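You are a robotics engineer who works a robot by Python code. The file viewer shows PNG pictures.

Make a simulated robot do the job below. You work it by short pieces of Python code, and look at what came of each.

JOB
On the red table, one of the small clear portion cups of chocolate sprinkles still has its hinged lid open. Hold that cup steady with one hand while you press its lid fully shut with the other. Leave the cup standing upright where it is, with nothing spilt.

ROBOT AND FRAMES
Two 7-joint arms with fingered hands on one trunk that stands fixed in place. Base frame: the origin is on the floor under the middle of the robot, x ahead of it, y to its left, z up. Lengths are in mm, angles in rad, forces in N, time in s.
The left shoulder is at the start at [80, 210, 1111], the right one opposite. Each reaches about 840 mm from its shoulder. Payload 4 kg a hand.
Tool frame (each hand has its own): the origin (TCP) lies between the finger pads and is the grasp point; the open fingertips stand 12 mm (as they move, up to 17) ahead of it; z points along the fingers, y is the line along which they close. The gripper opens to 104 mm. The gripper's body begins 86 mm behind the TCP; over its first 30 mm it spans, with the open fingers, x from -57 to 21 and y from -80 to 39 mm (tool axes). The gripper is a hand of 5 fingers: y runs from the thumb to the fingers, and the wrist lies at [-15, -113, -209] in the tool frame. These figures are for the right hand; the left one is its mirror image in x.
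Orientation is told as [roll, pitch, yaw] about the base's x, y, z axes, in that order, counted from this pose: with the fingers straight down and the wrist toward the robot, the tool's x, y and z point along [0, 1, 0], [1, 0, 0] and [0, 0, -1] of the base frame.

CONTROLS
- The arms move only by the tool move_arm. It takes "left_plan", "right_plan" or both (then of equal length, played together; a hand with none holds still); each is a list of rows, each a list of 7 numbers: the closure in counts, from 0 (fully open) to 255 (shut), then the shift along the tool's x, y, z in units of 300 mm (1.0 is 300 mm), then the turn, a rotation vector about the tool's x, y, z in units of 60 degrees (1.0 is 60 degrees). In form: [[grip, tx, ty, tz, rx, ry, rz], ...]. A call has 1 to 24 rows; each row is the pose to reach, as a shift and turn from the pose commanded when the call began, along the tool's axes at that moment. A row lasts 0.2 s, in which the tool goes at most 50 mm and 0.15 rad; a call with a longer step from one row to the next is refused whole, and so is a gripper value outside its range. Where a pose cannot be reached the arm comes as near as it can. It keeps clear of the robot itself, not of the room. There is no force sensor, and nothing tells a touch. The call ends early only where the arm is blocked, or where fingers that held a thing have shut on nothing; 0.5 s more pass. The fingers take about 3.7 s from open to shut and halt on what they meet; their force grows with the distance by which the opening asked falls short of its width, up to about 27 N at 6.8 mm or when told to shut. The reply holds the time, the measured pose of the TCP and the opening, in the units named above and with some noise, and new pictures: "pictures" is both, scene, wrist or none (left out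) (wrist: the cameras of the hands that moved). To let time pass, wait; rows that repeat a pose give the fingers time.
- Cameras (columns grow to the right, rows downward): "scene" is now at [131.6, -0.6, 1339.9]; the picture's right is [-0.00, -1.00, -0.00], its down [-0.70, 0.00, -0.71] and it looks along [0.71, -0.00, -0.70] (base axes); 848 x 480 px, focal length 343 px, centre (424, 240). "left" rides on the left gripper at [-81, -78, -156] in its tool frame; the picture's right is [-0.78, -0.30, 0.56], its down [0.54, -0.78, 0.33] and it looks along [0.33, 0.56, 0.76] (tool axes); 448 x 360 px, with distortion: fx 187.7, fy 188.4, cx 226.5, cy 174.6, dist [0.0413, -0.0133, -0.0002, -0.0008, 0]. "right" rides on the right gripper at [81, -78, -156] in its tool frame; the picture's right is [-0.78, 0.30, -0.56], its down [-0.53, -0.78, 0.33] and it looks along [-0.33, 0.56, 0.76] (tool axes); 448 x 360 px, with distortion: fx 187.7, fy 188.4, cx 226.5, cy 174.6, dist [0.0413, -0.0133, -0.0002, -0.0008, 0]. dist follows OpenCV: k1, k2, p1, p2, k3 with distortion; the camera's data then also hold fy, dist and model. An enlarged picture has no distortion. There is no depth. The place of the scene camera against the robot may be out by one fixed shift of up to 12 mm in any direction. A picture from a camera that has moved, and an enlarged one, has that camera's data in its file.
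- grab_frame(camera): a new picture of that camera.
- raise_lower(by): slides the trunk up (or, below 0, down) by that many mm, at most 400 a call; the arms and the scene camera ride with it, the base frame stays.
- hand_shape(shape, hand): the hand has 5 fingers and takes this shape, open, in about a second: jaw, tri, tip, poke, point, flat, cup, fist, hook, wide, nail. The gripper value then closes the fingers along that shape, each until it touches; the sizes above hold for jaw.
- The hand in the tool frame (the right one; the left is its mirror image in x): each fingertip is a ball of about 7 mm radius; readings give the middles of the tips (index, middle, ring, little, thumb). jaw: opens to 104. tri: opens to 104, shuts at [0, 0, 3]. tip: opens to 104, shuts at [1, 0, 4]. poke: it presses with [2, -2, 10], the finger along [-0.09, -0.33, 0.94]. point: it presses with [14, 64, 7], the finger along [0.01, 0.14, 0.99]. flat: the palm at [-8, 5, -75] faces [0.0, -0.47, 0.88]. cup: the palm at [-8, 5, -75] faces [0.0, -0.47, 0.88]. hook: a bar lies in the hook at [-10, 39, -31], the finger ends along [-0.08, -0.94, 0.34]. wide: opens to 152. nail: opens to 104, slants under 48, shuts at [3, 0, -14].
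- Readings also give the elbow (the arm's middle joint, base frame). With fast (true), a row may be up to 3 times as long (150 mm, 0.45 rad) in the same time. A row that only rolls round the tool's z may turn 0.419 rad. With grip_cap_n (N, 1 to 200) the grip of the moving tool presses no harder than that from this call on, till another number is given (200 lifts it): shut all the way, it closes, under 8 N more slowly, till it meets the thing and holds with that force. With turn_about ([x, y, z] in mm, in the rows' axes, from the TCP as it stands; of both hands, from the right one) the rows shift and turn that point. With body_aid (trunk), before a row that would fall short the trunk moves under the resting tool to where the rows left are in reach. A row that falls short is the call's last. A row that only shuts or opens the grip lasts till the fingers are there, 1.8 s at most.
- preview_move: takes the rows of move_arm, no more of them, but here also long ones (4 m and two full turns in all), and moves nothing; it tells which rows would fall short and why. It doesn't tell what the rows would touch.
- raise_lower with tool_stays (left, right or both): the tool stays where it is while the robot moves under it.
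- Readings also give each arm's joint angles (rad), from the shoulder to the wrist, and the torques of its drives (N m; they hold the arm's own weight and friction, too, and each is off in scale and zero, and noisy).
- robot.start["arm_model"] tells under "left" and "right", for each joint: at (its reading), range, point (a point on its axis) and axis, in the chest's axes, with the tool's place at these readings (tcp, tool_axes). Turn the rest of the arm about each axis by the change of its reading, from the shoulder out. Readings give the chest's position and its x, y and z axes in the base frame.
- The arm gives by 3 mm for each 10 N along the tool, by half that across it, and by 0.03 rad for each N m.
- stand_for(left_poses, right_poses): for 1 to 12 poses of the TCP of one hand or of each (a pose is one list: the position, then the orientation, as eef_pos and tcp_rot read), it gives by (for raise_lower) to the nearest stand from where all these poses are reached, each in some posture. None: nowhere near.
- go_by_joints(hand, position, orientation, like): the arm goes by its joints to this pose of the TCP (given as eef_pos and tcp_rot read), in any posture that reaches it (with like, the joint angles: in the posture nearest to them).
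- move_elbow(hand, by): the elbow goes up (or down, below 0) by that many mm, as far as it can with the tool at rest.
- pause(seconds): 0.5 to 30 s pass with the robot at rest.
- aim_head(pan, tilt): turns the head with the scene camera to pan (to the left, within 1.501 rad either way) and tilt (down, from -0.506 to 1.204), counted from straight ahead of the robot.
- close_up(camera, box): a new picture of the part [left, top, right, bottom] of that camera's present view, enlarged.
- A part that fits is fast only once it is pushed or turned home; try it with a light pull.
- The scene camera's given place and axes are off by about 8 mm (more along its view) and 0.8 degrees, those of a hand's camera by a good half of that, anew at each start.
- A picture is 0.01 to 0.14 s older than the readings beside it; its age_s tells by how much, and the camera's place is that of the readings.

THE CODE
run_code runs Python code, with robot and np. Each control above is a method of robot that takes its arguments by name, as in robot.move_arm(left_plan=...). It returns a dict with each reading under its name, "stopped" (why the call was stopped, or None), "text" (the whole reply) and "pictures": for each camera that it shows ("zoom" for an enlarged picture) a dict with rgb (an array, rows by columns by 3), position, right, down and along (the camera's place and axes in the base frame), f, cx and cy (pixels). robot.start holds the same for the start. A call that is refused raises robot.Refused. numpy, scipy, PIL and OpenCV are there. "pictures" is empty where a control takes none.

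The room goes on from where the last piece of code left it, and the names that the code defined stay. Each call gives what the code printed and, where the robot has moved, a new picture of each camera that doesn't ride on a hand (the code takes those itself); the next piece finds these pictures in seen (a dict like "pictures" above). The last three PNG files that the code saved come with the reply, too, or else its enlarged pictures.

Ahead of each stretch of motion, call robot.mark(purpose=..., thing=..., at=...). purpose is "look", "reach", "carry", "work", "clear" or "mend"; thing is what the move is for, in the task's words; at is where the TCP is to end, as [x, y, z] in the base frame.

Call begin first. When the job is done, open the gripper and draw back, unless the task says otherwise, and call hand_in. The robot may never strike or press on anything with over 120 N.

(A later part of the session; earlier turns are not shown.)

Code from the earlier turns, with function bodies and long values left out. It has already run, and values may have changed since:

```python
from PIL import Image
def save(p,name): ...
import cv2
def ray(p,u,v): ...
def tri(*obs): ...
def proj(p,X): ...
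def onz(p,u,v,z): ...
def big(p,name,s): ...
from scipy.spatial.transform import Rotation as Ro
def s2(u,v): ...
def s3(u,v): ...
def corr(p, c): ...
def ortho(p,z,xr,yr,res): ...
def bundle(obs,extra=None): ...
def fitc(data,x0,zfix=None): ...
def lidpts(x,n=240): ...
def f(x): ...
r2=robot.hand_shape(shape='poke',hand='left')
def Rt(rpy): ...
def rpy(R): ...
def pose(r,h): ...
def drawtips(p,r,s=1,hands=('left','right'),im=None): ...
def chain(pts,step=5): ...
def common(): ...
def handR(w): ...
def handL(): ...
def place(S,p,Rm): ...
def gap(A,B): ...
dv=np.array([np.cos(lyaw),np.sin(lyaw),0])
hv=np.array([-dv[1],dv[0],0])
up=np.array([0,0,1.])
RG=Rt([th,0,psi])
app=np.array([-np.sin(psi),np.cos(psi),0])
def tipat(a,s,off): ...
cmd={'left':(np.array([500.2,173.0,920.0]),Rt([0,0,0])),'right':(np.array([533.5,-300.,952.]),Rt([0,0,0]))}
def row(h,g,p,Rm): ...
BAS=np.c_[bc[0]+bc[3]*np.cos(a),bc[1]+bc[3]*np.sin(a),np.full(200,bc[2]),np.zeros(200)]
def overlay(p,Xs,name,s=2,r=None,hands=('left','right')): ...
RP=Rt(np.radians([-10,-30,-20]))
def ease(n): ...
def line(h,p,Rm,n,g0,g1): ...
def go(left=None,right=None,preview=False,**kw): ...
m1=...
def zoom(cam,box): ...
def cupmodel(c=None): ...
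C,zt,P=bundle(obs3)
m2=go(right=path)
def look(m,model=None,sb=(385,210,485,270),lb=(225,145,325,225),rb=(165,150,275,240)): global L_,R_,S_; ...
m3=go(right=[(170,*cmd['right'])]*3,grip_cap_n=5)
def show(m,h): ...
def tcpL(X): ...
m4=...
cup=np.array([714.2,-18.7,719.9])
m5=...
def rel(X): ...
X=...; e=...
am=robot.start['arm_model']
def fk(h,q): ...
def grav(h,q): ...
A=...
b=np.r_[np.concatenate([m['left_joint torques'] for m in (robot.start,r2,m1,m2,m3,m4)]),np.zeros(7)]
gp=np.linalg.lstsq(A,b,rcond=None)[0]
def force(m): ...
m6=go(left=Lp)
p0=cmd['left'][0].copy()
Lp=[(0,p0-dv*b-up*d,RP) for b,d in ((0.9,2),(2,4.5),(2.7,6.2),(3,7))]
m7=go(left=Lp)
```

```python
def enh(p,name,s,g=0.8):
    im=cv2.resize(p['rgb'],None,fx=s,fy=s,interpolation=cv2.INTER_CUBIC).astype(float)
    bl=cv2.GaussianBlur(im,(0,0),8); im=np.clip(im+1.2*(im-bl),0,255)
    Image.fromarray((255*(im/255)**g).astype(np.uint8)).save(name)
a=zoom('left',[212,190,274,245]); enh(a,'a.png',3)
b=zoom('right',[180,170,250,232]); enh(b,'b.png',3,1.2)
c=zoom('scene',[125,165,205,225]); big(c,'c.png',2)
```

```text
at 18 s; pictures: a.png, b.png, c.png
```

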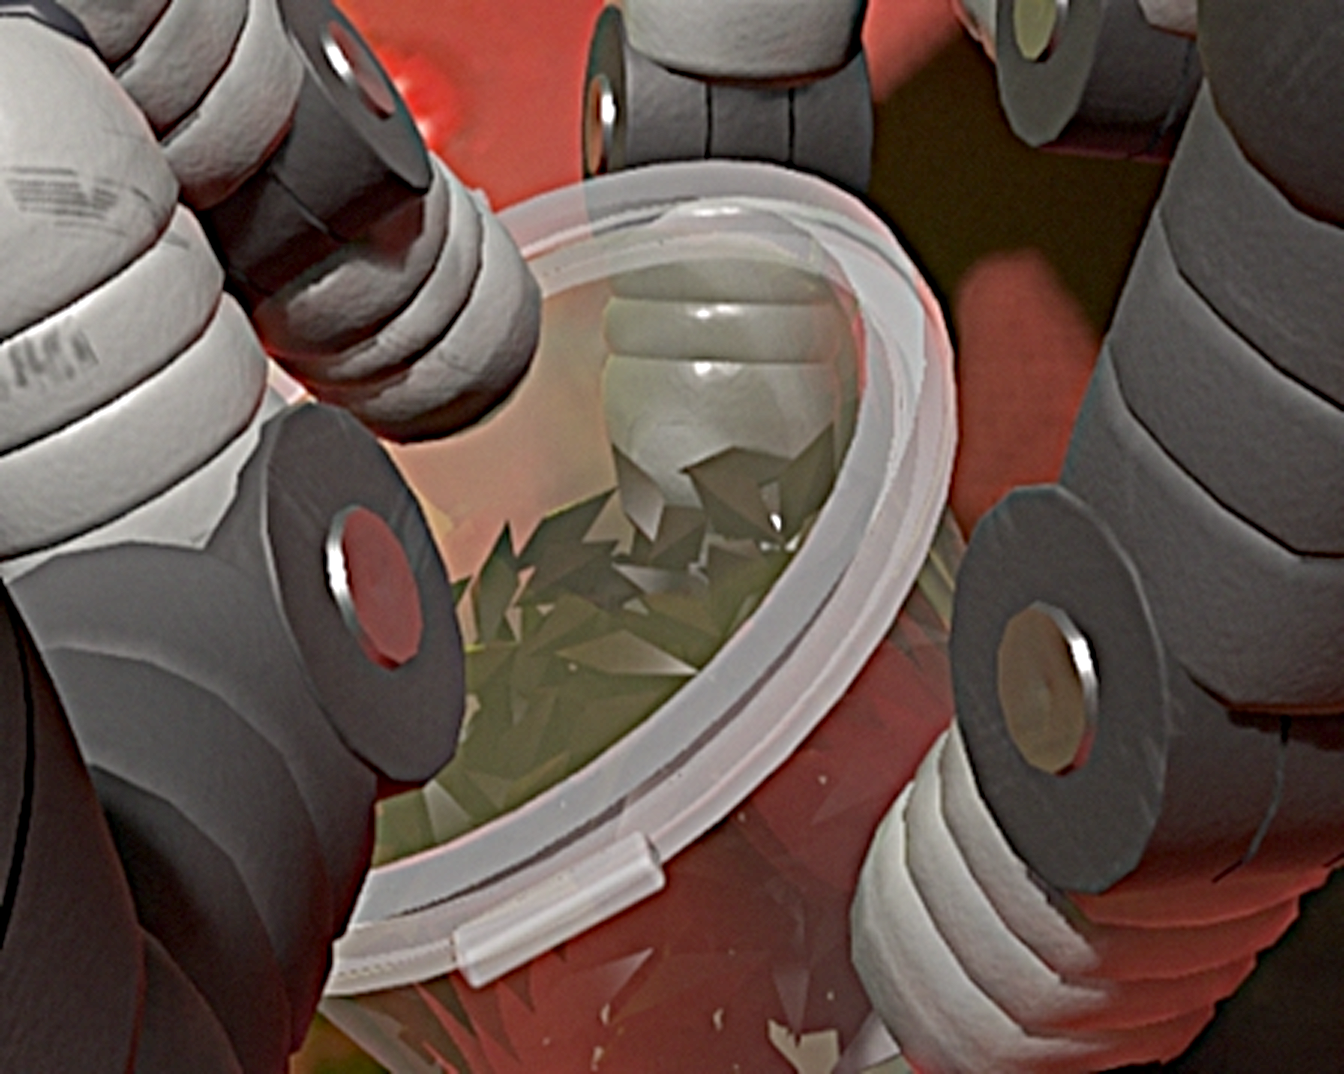

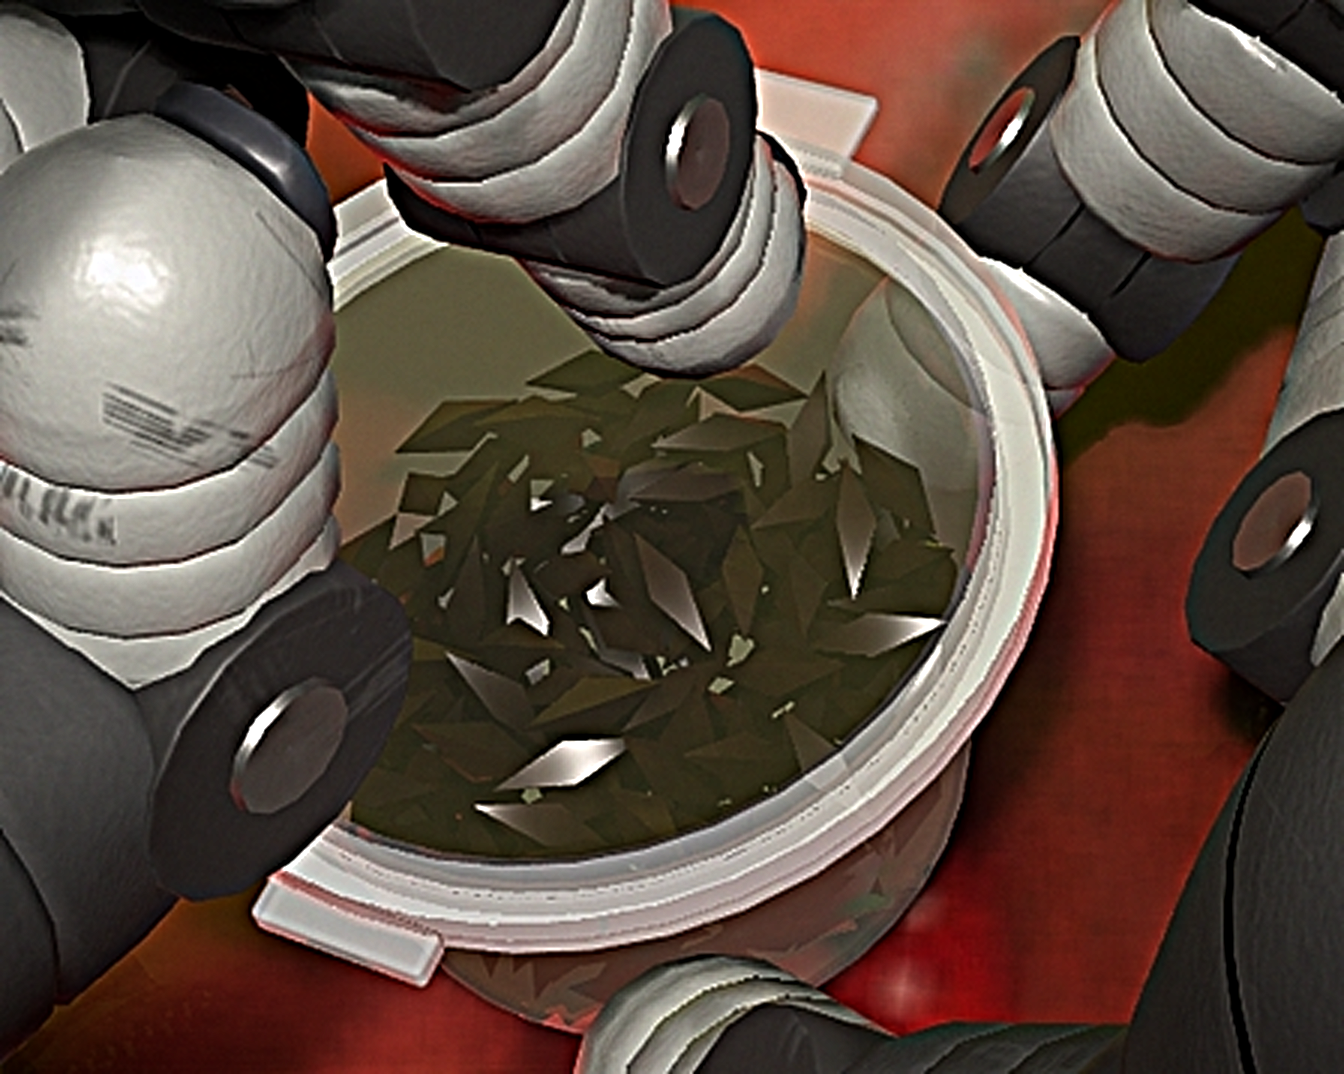

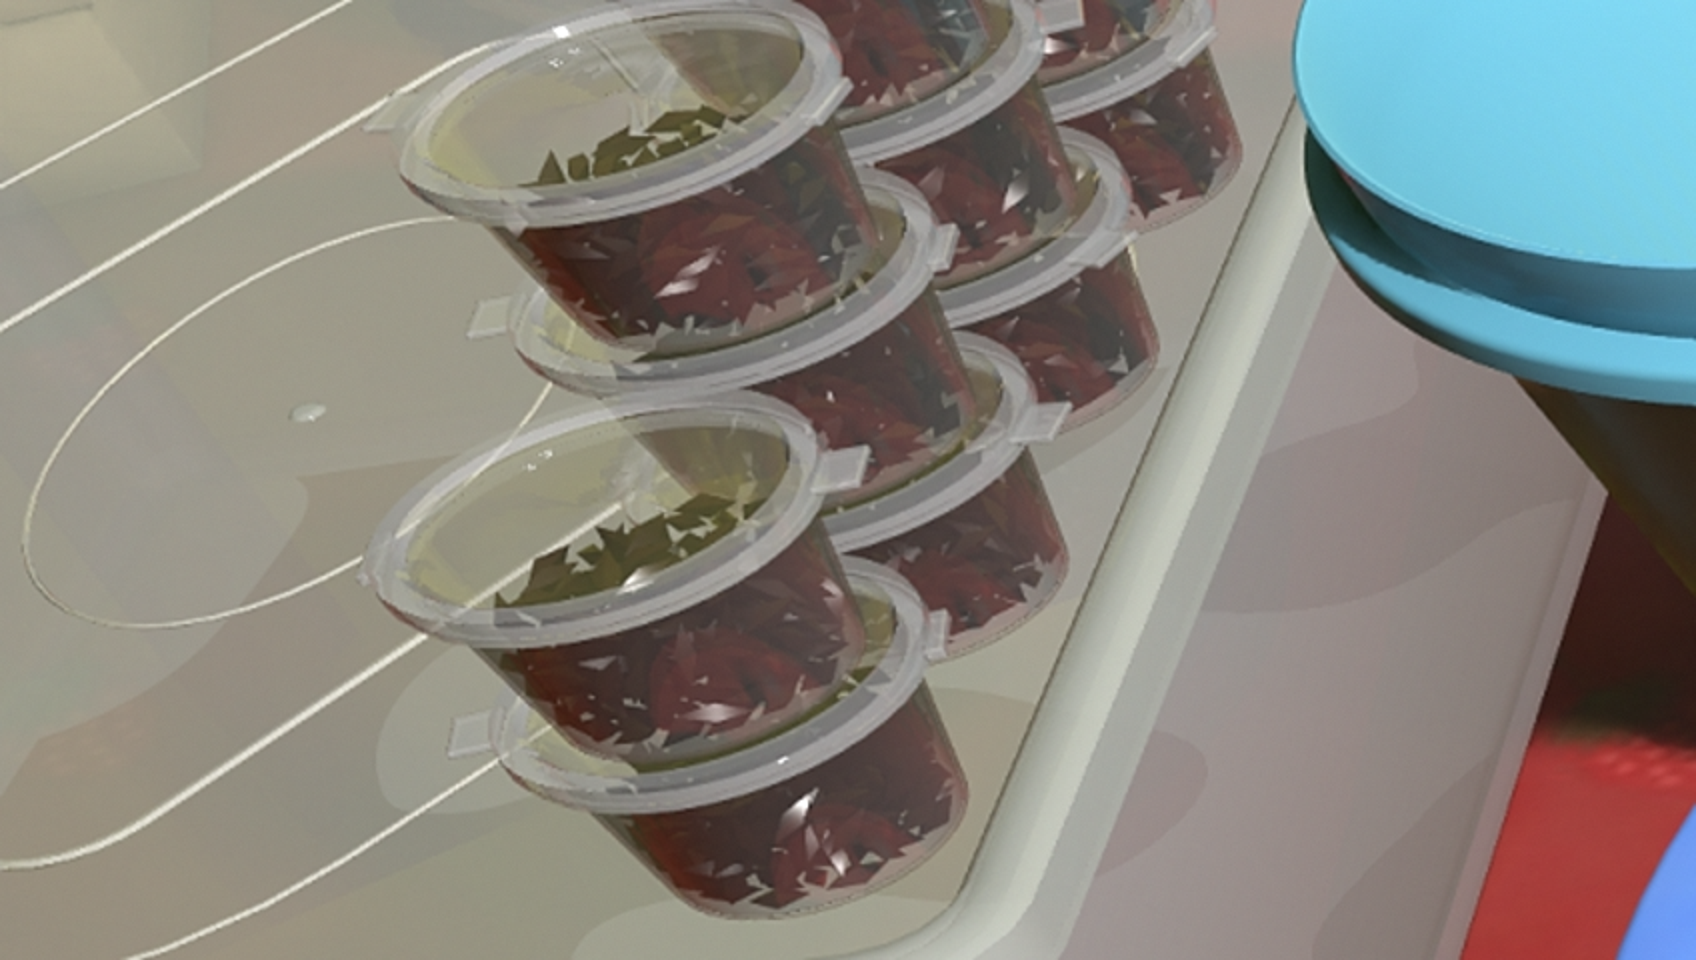

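```python
p0=cmd['left'][0].copy()
Lp=[(0,p0+dv*f+hv*l+up*u,RP) for f,l,u in ((2,0,4.5),(4.5,0,11),(4.5,2,21),(-2,12,35),(-16,26,48),(-25,33,54))]
print([round(gap(BAS,place(handL(),p,Rm))) for g,p,Rm in Lp])
robot.mark(purpose='clear',thing="the cup's hinged lid",at=[float(x) for x in Lp[-1][1].round()])
m8=go(left=Lp); show(m8,'left'); show(m8,'right'); print(cmd['left'][0],force(m8))
look(None,model=[],sb=(400,220,470,265),lb=(225,180,315,255),rb=(165,160,260,240))
```

```text
[44, 45, 46, 45, 44, 41]
{'stopped': None, 'time': 19.5, 'left_eef_pos': [706.6, 22.3, 800.2], 'left_tcp_rot': [-0.178, -0.524, -0.348], 'left_gripper_width': 0.1, 'left_fingertips': [[-1.9, -1.1, 2.8], [9.5, -3.6, -46.6], [24.7, -6.2, -54.8], [36.2, -8.6, -61.4], [-6.3, -3.0, -41.7]], 'left_joint angles': [-0.115, 0.644, -0.07, 1.068, 0.574, -0.614, -0.41], 'left_joint torques': [0.61, 12.87, -0.38, 5.07, 0.86, 1.41, 0.13]}
{'stopped': None, 'time': 19.5, 'right_eef_pos': [712.3, -30.7, 734.9], 'right_tcp_rot': [0.768, 0.004, -0.159], 'right_gripper_width': 30.6, 'right_fingertips': [[0.7, 20.6, 4.4], [-7.9, -4.3, -48.0], [-24.2, -5.6, -57.2], [-37.3, -8.0, -62.9], [0.2, -26.2, 3.1]], 'right_joint angles': [-0.143, 0.777, 0.152, 0.714, 0.585, -0.728, 0.127], 'right_joint torques': [-0.82, 14.66, 0.17, 7.57, 0.67, 0.89, -0.01]}
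[705.39812402  20.98363775 799.31207256] [-2.9  1.   0.6]
at 19 s; pictures: scene, a.png, b.png, c.png
```

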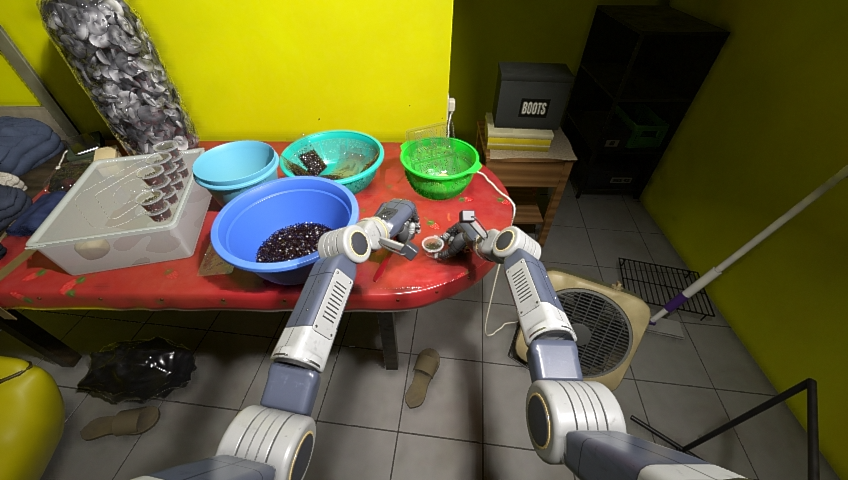

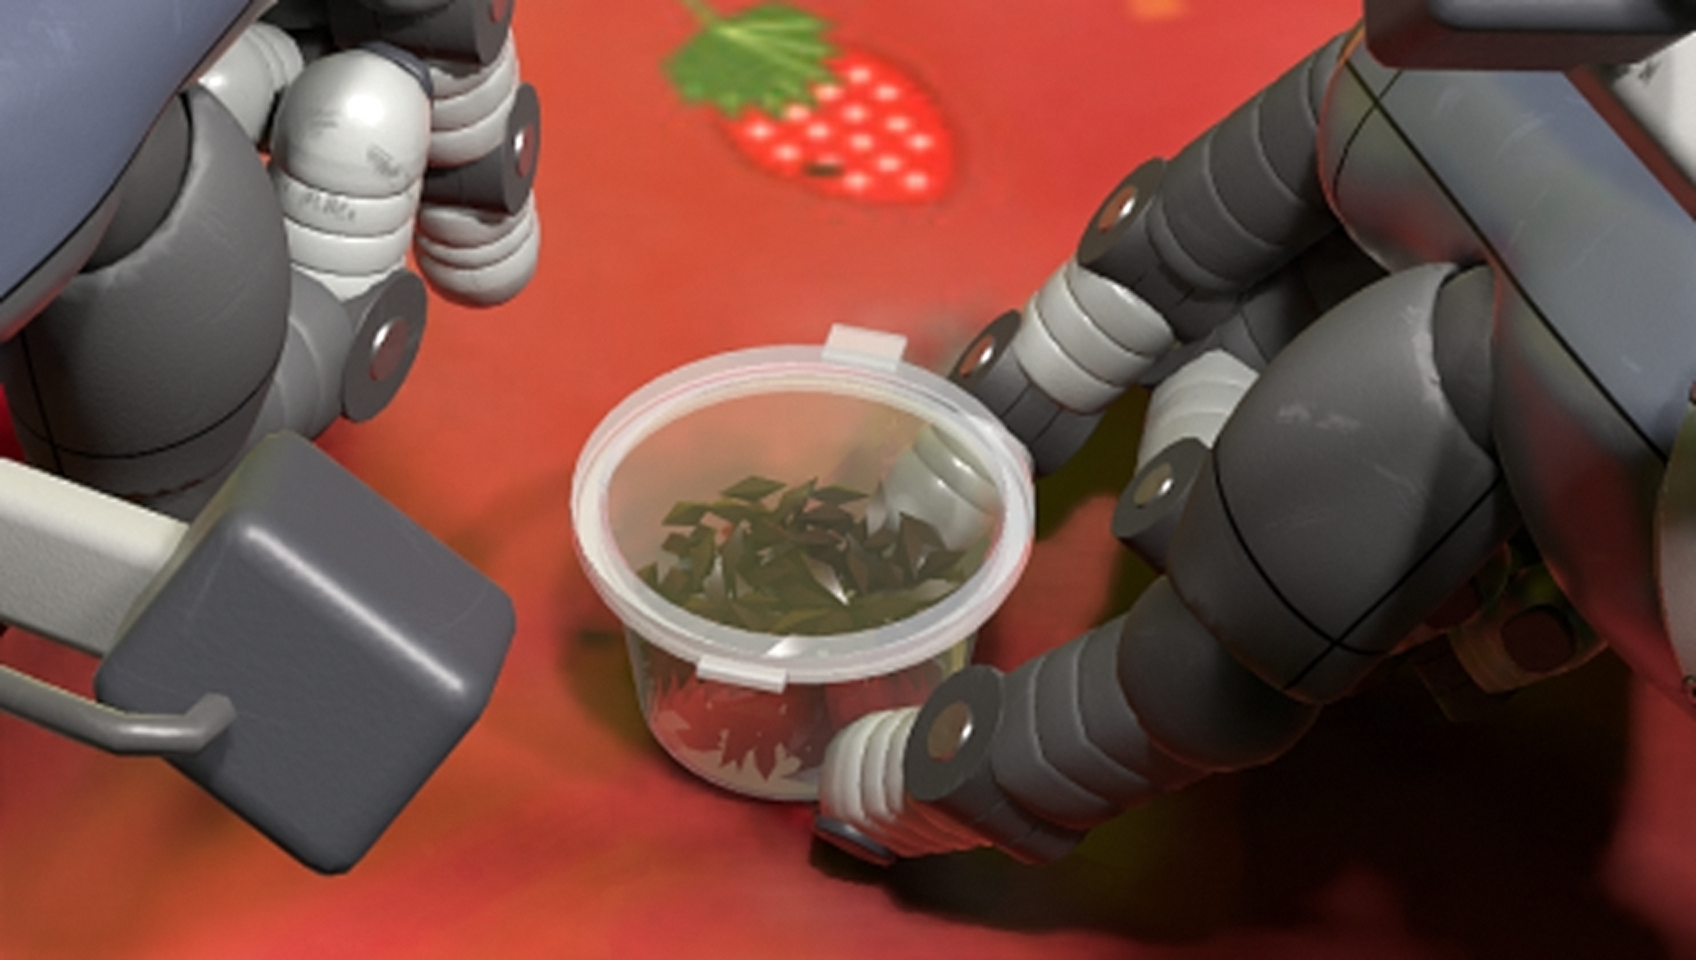

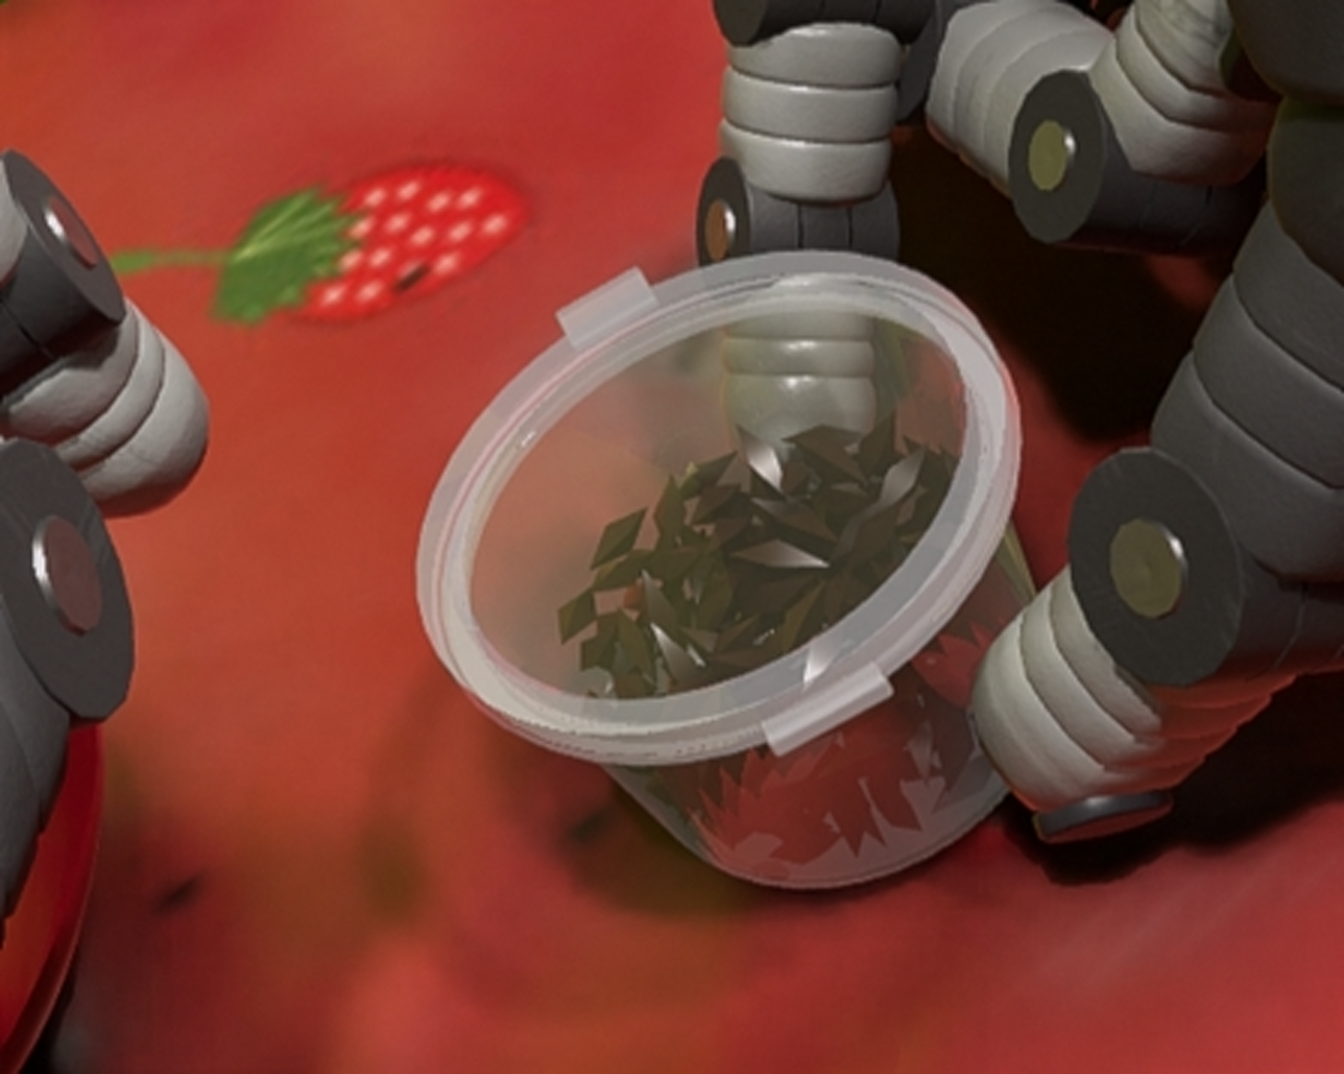

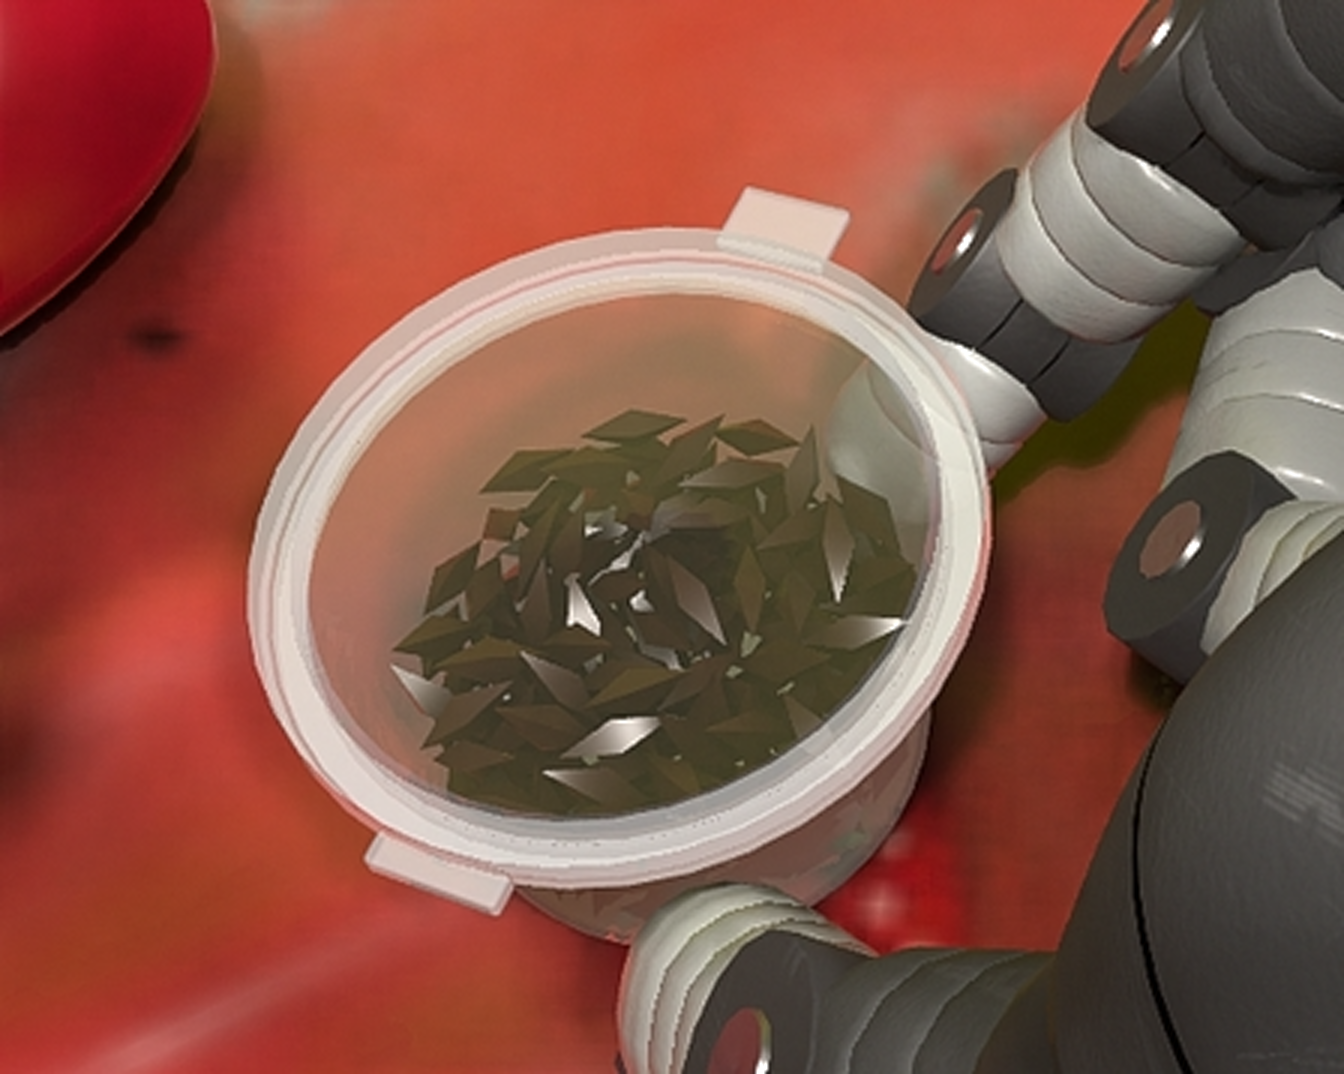

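```python
a=corr(zoom('left',[246,190,304,240]),C[1]); enh(a,'a.png',3)
b=corr(zoom('right',[175,168,243,232]),C[2])
# unwrap the seam around the cup, in the plane of the lid's top
from scipy.ndimage import map_coordinates
def unwrap(p,c,z,name):
    an=np.radians(np.arange(0,360,0.25)); rr=np.arange(18,32,0.04)
    A_,R__=np.meshgrid(an,rr)
    X=np.array([c[0],c[1],z])+(R__*np.cos(A_))[...,None]*dv+(R__*np.sin(A_))[...,None]*hv
    uv=proj(p,X.reshape(-1,3)).astype(np.float32)
    im=cv2.remap(p['rgb'],uv[:,0].reshape(A_.shape),uv[:,1].reshape(A_.shape),cv2.INTER_CUBIC).astype(float)
    im=np.clip(im+1.5*(im-cv2.GaussianBlur(im,(0,0),12)),0,255).astype(np.uint8)
    return im
lo=[s3(*q) for q in [(416,575),(440,480),(510,385),(700,275),(810,250),(910,268),(990,335)]]
cl,e=fitc([(L_,lo)],[714,-19,749,26],749.0); print(cl,e)
cr,e=fitc([(R_,[s3(*q) for q in [(248,590),(270,480),(340,372),(450,285),(580,237),(700,228),(870,280),(945,360),(272,705)]])],[714,-19,749,26],749.0); print(cr,e)
Image.fromarray(np.vstack([unwrap(a,cl,749,''),unwrap(b,cr,749,'')])).save('b.png')
for p,c in ((a,cl),(b,cr)):
    d=p['position']-[c[0],c[1],749]; print(d@dv,d@hv,d[2])
for n,q in (('tabL',((832,324),(556,316),(748,187))),('tabR',((907,335),(636,266),(850,212))),('hL',((697,679),(777,756),(365,860))),('hR',((782,694),(894,691),(499,915)))):
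    X,e=tri((S_,*s2(*q[0])),(L_,*s3(*q[1])),(R_,*s3(*q[2]))); print(n,rel(X),e)
```

```text
[715.46395826 -18.23485798 749.          27.0629077 ] 0.34204674588786793
[714.66592518 -18.54129    749.          26.34051447] 0.17038206934706812
-178.45832035892965 -4.599268332502689 162.3206651049361
-69.09710391676697 -71.06806115581665 150.89597115771335
tabL [32.5  5.4 27.5] [1.0, 0.5, 1.1]
tabR [31.9 -3.7 28.5] [1.0, 0.4, 1.2]
hL [-26.7   6.3  27.6] [0.6, 0.3, 0.5]
hR [-27.1  -3.9  28.1] [0.9, 0.4, 0.9]
at 19 s; pictures: a.png, b.png
```

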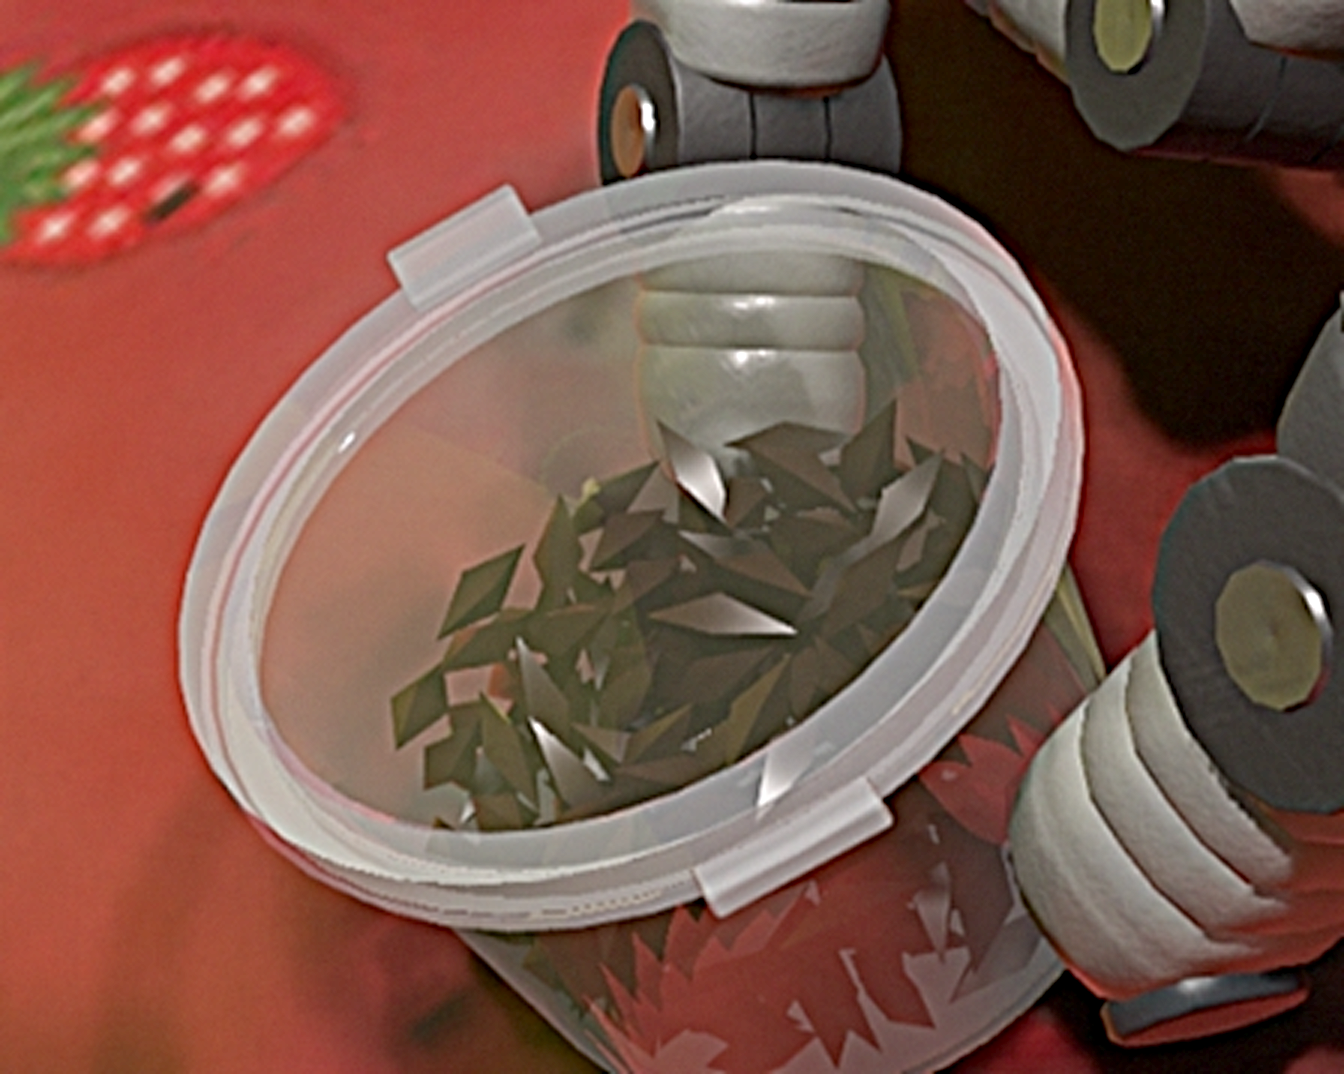

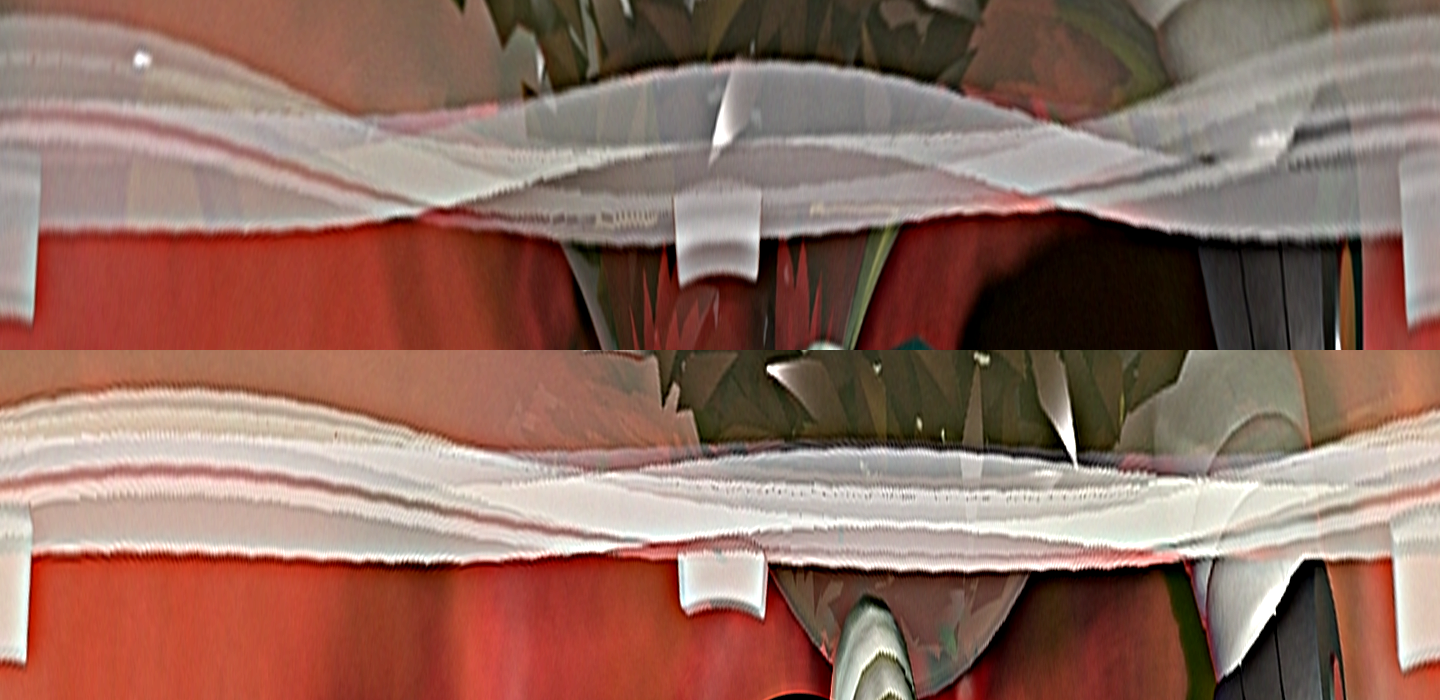

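```python
p0=cmd['right'][0].copy(); endR=p0-app*110+up*95+np.array([-55,0,0.])
robot.mark(purpose='clear',thing='the closed portion cup',at=[float(x) for x in endR.round()])
m9=go(right=[(70,p0,RG)]); show(m9,'right')
ft=m9['right_fingertips']
if ft[0][1]-ft[4][1]>68:
    Rp=[]
    for t in ease(8):
        c1=p0-app*60+up*25
        Rp.append((70,(1-t)**2*p0+2*t*(1-t)*c1+t*t*endR,RG))
    Lp=line('left',np.array([615,55,865.]),RP,8,0,0)
    print([round(gap(BAS,place(handL(),p,Rm))) for g,p,Rm in Lp])
    m10=go(left=Lp,right=Rp); show(m10,'left'); show(m10,'right')
```

```text
{'stopped': None, 'time': 20.9, 'right_eef_pos': [712.2, -30.6, 734.8], 'right_tcp_rot': [0.768, 0.004, -0.159], 'right_gripper_width': 74.5, 'right_fingertips': [[-0.1, 44.7, 4.0], [-7.9, -4.1, -47.4], [-24.1, -7.0, -54.6], [-36.2, -7.5, -62.2], [-0.2, -46.2, 2.8]], 'right_joint angles': [-0.143, 0.777, 0.152, 0.716, 0.585, -0.726, 0.127], 'right_joint torques': [-1.05, 14.47, 0.16, 7.33, 0.7, 0.87, -0.02]}
[42, 47, 54, 59, 61, 66, 70, 71]
{'stopped': None, 'time': 23.0, 'left_eef_pos': [613.2, 55.9, 865.9], 'left_tcp_rot': [-0.177, -0.521, -0.347], 'left_gripper_width': 0.1, 'left_fingertips': [[-4.4, 0.6, 2.5], [9.5, -3.6, -46.6], [24.7, -6.2, -54.8], [36.2, -8.6, -61.4], [-6.3, -3.0, -41.7]], 'left_joint angles': [-0.068, 0.429, -0.047, 1.621, 0.457, -0.942, -0.251], 'left_joint torques': [0.98, 9.84, -0.53, 4.57, 0.76, 1.55, 0.18]}
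{'stopped': None, 'time': 23.0, 'right_eef_pos': [640.8, -140.2, 828.6], 'right_tcp_rot': [0.768, 0.004, -0.159], 'right_gripper_width': 74.6, 'right_fingertips': [[0.2, 44.0, 4.3], [-7.9, -4.1, -47.4], [-24.1, -7.0, -54.6], [-36.2, -7.5, -62.2], [-0.2, -46.2, 2.8]], 'right_joint angles': [0.04, 0.602, 0.183, 1.319, 0.576, -1.227, 0.199], 'right_joint torques': [-0.76, 12.55, 0.07, 6.41, 0.94, 0.9, -0.04]}
at 23 s; pictures: scene
```

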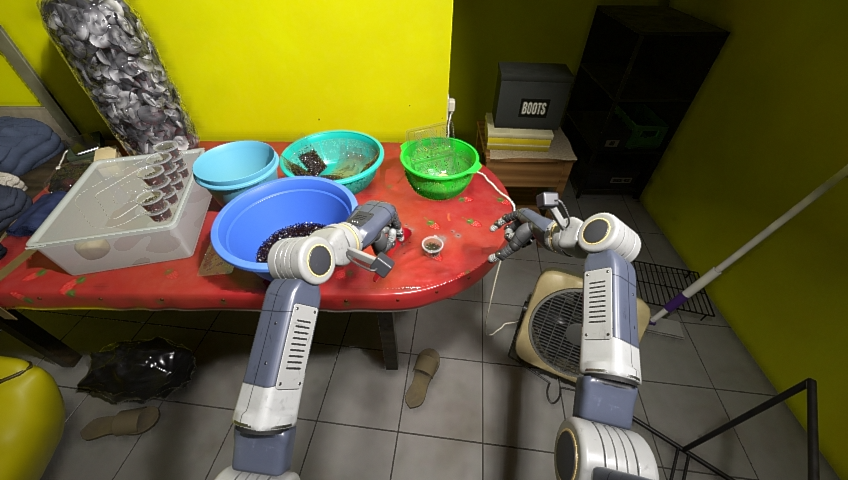

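```python
def around(cam,ci,half):
    g=corr(robot.grab_frame(camera=cam)['pictures'][cam],C[ci]); u,v=proj(g,cup+up*15)[0]
    return corr(zoom(cam,[u-half*1.25,v-half,u+half*1.25,v+half]),C[ci])
fs_=corr(zoom('scene',[385,205,485,275]),C[0]); fl_=around('left',1,30); fr_=around('right',2,30)
save(fs_,'a.png'); overlay(fl_,cupmodel(),'b.png',3); enh(fr_,'c.png',3,1.0)
```

```text
at 23 s; pictures: a.png, b.png, c.png
```

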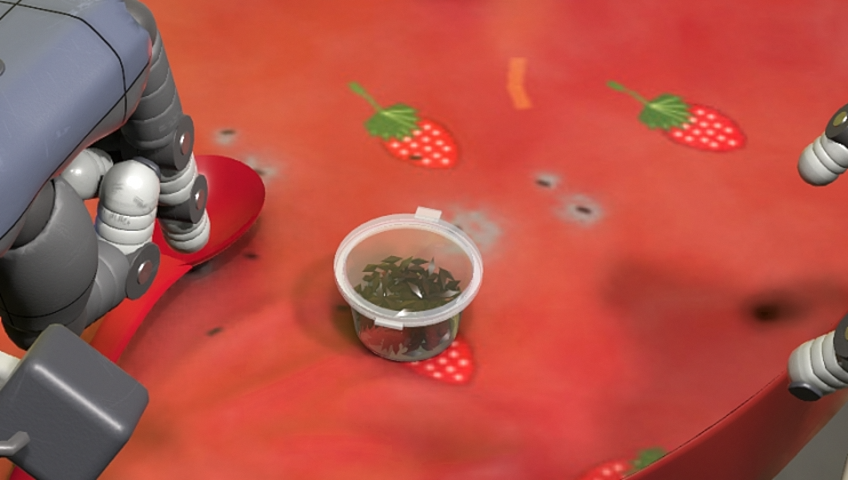

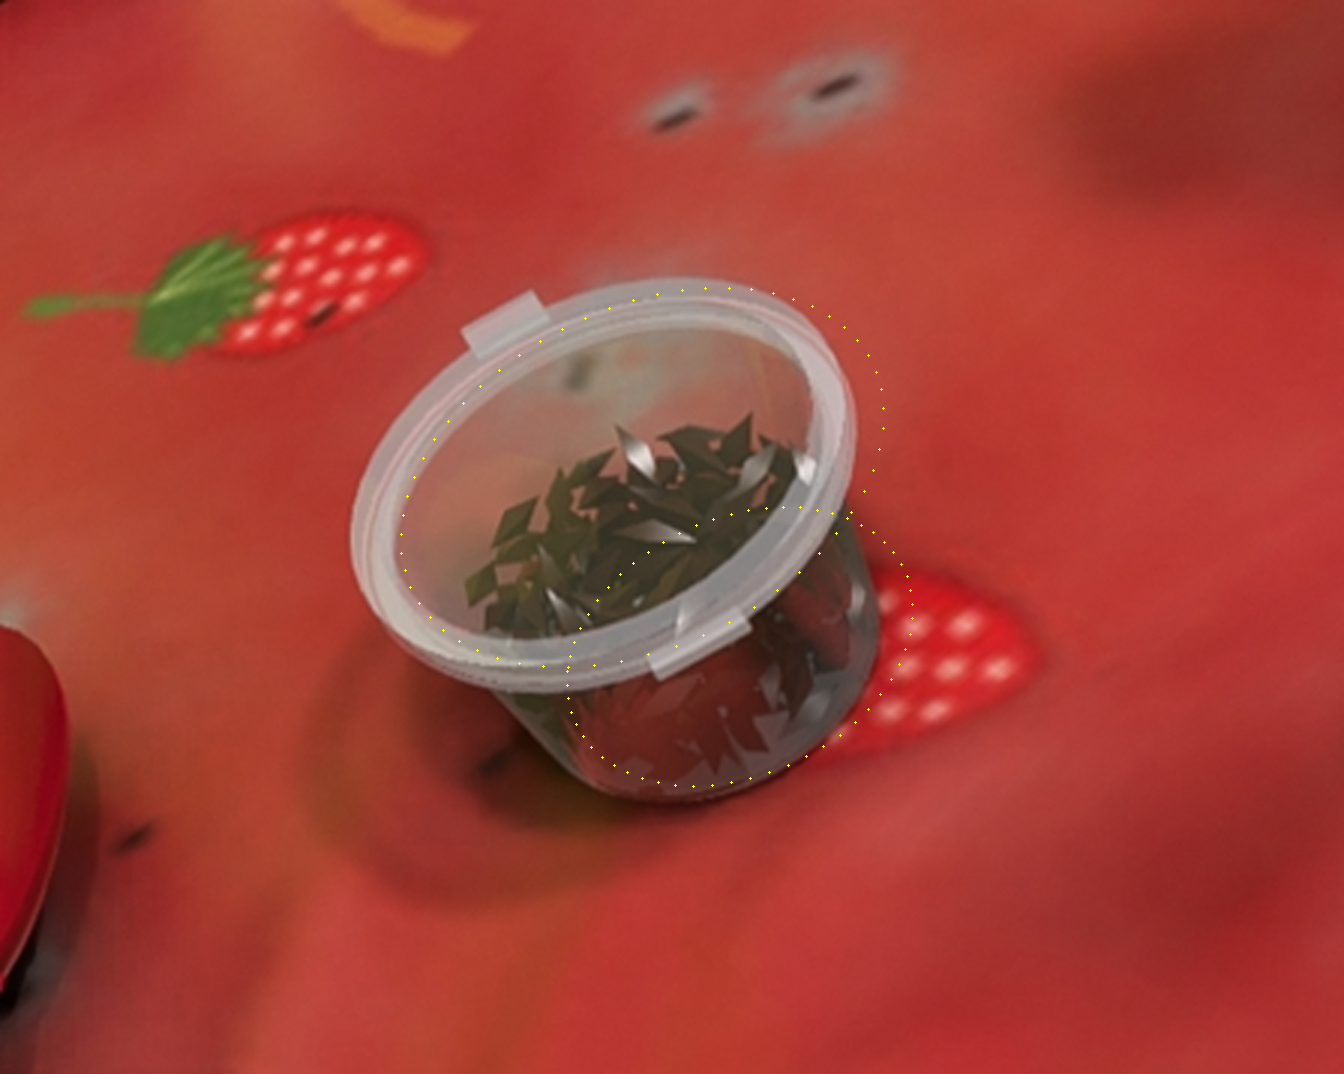

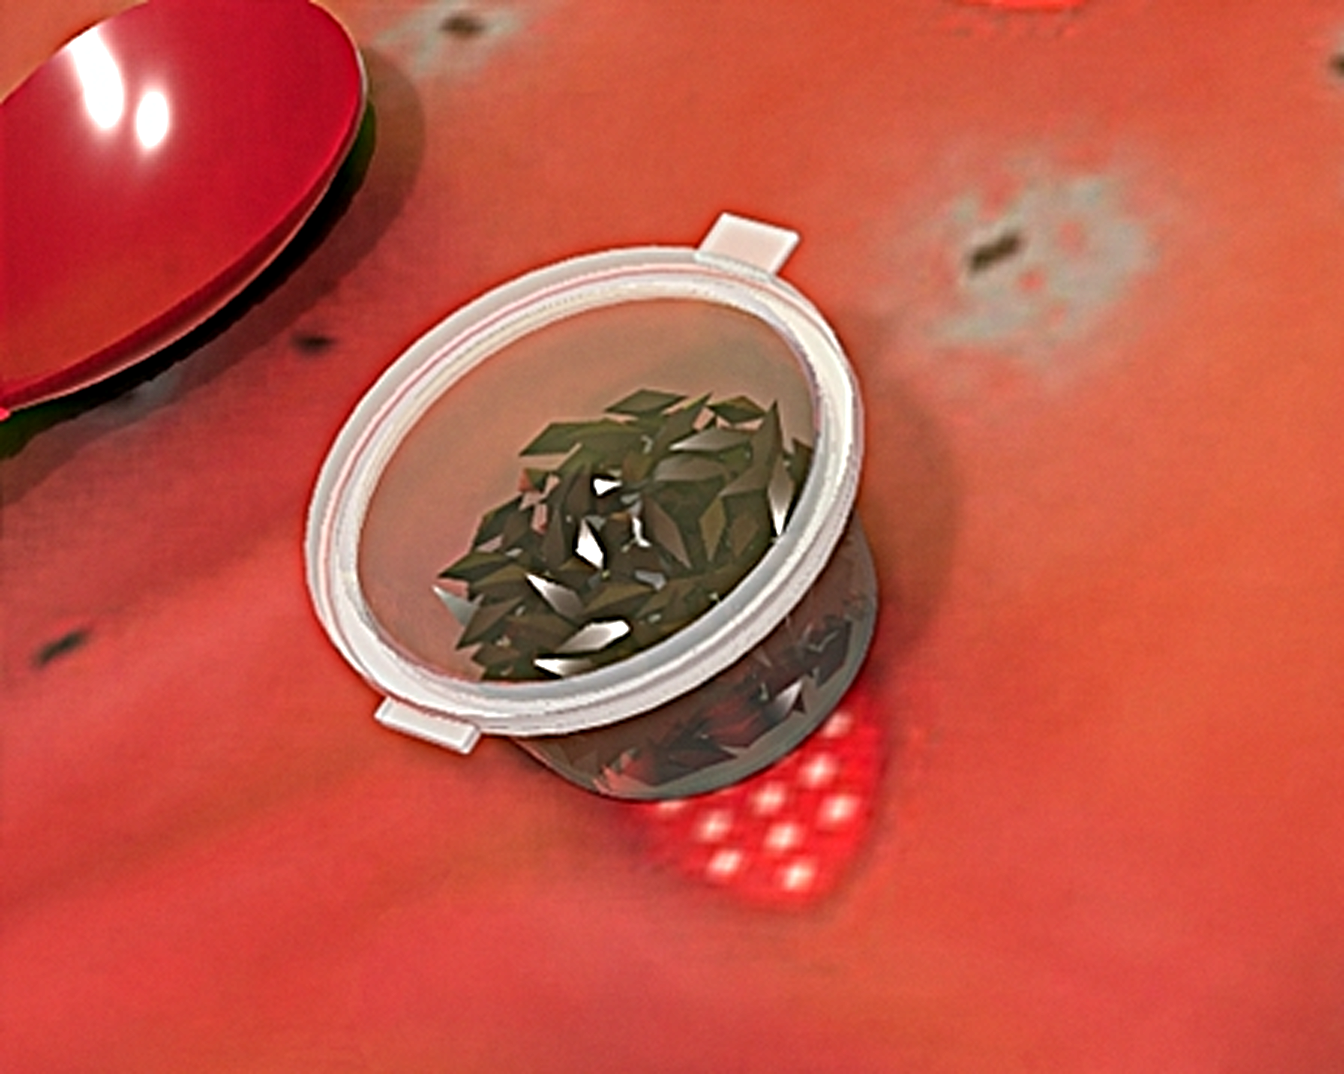

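Request:
hand_in()

```text
Handed in.
```

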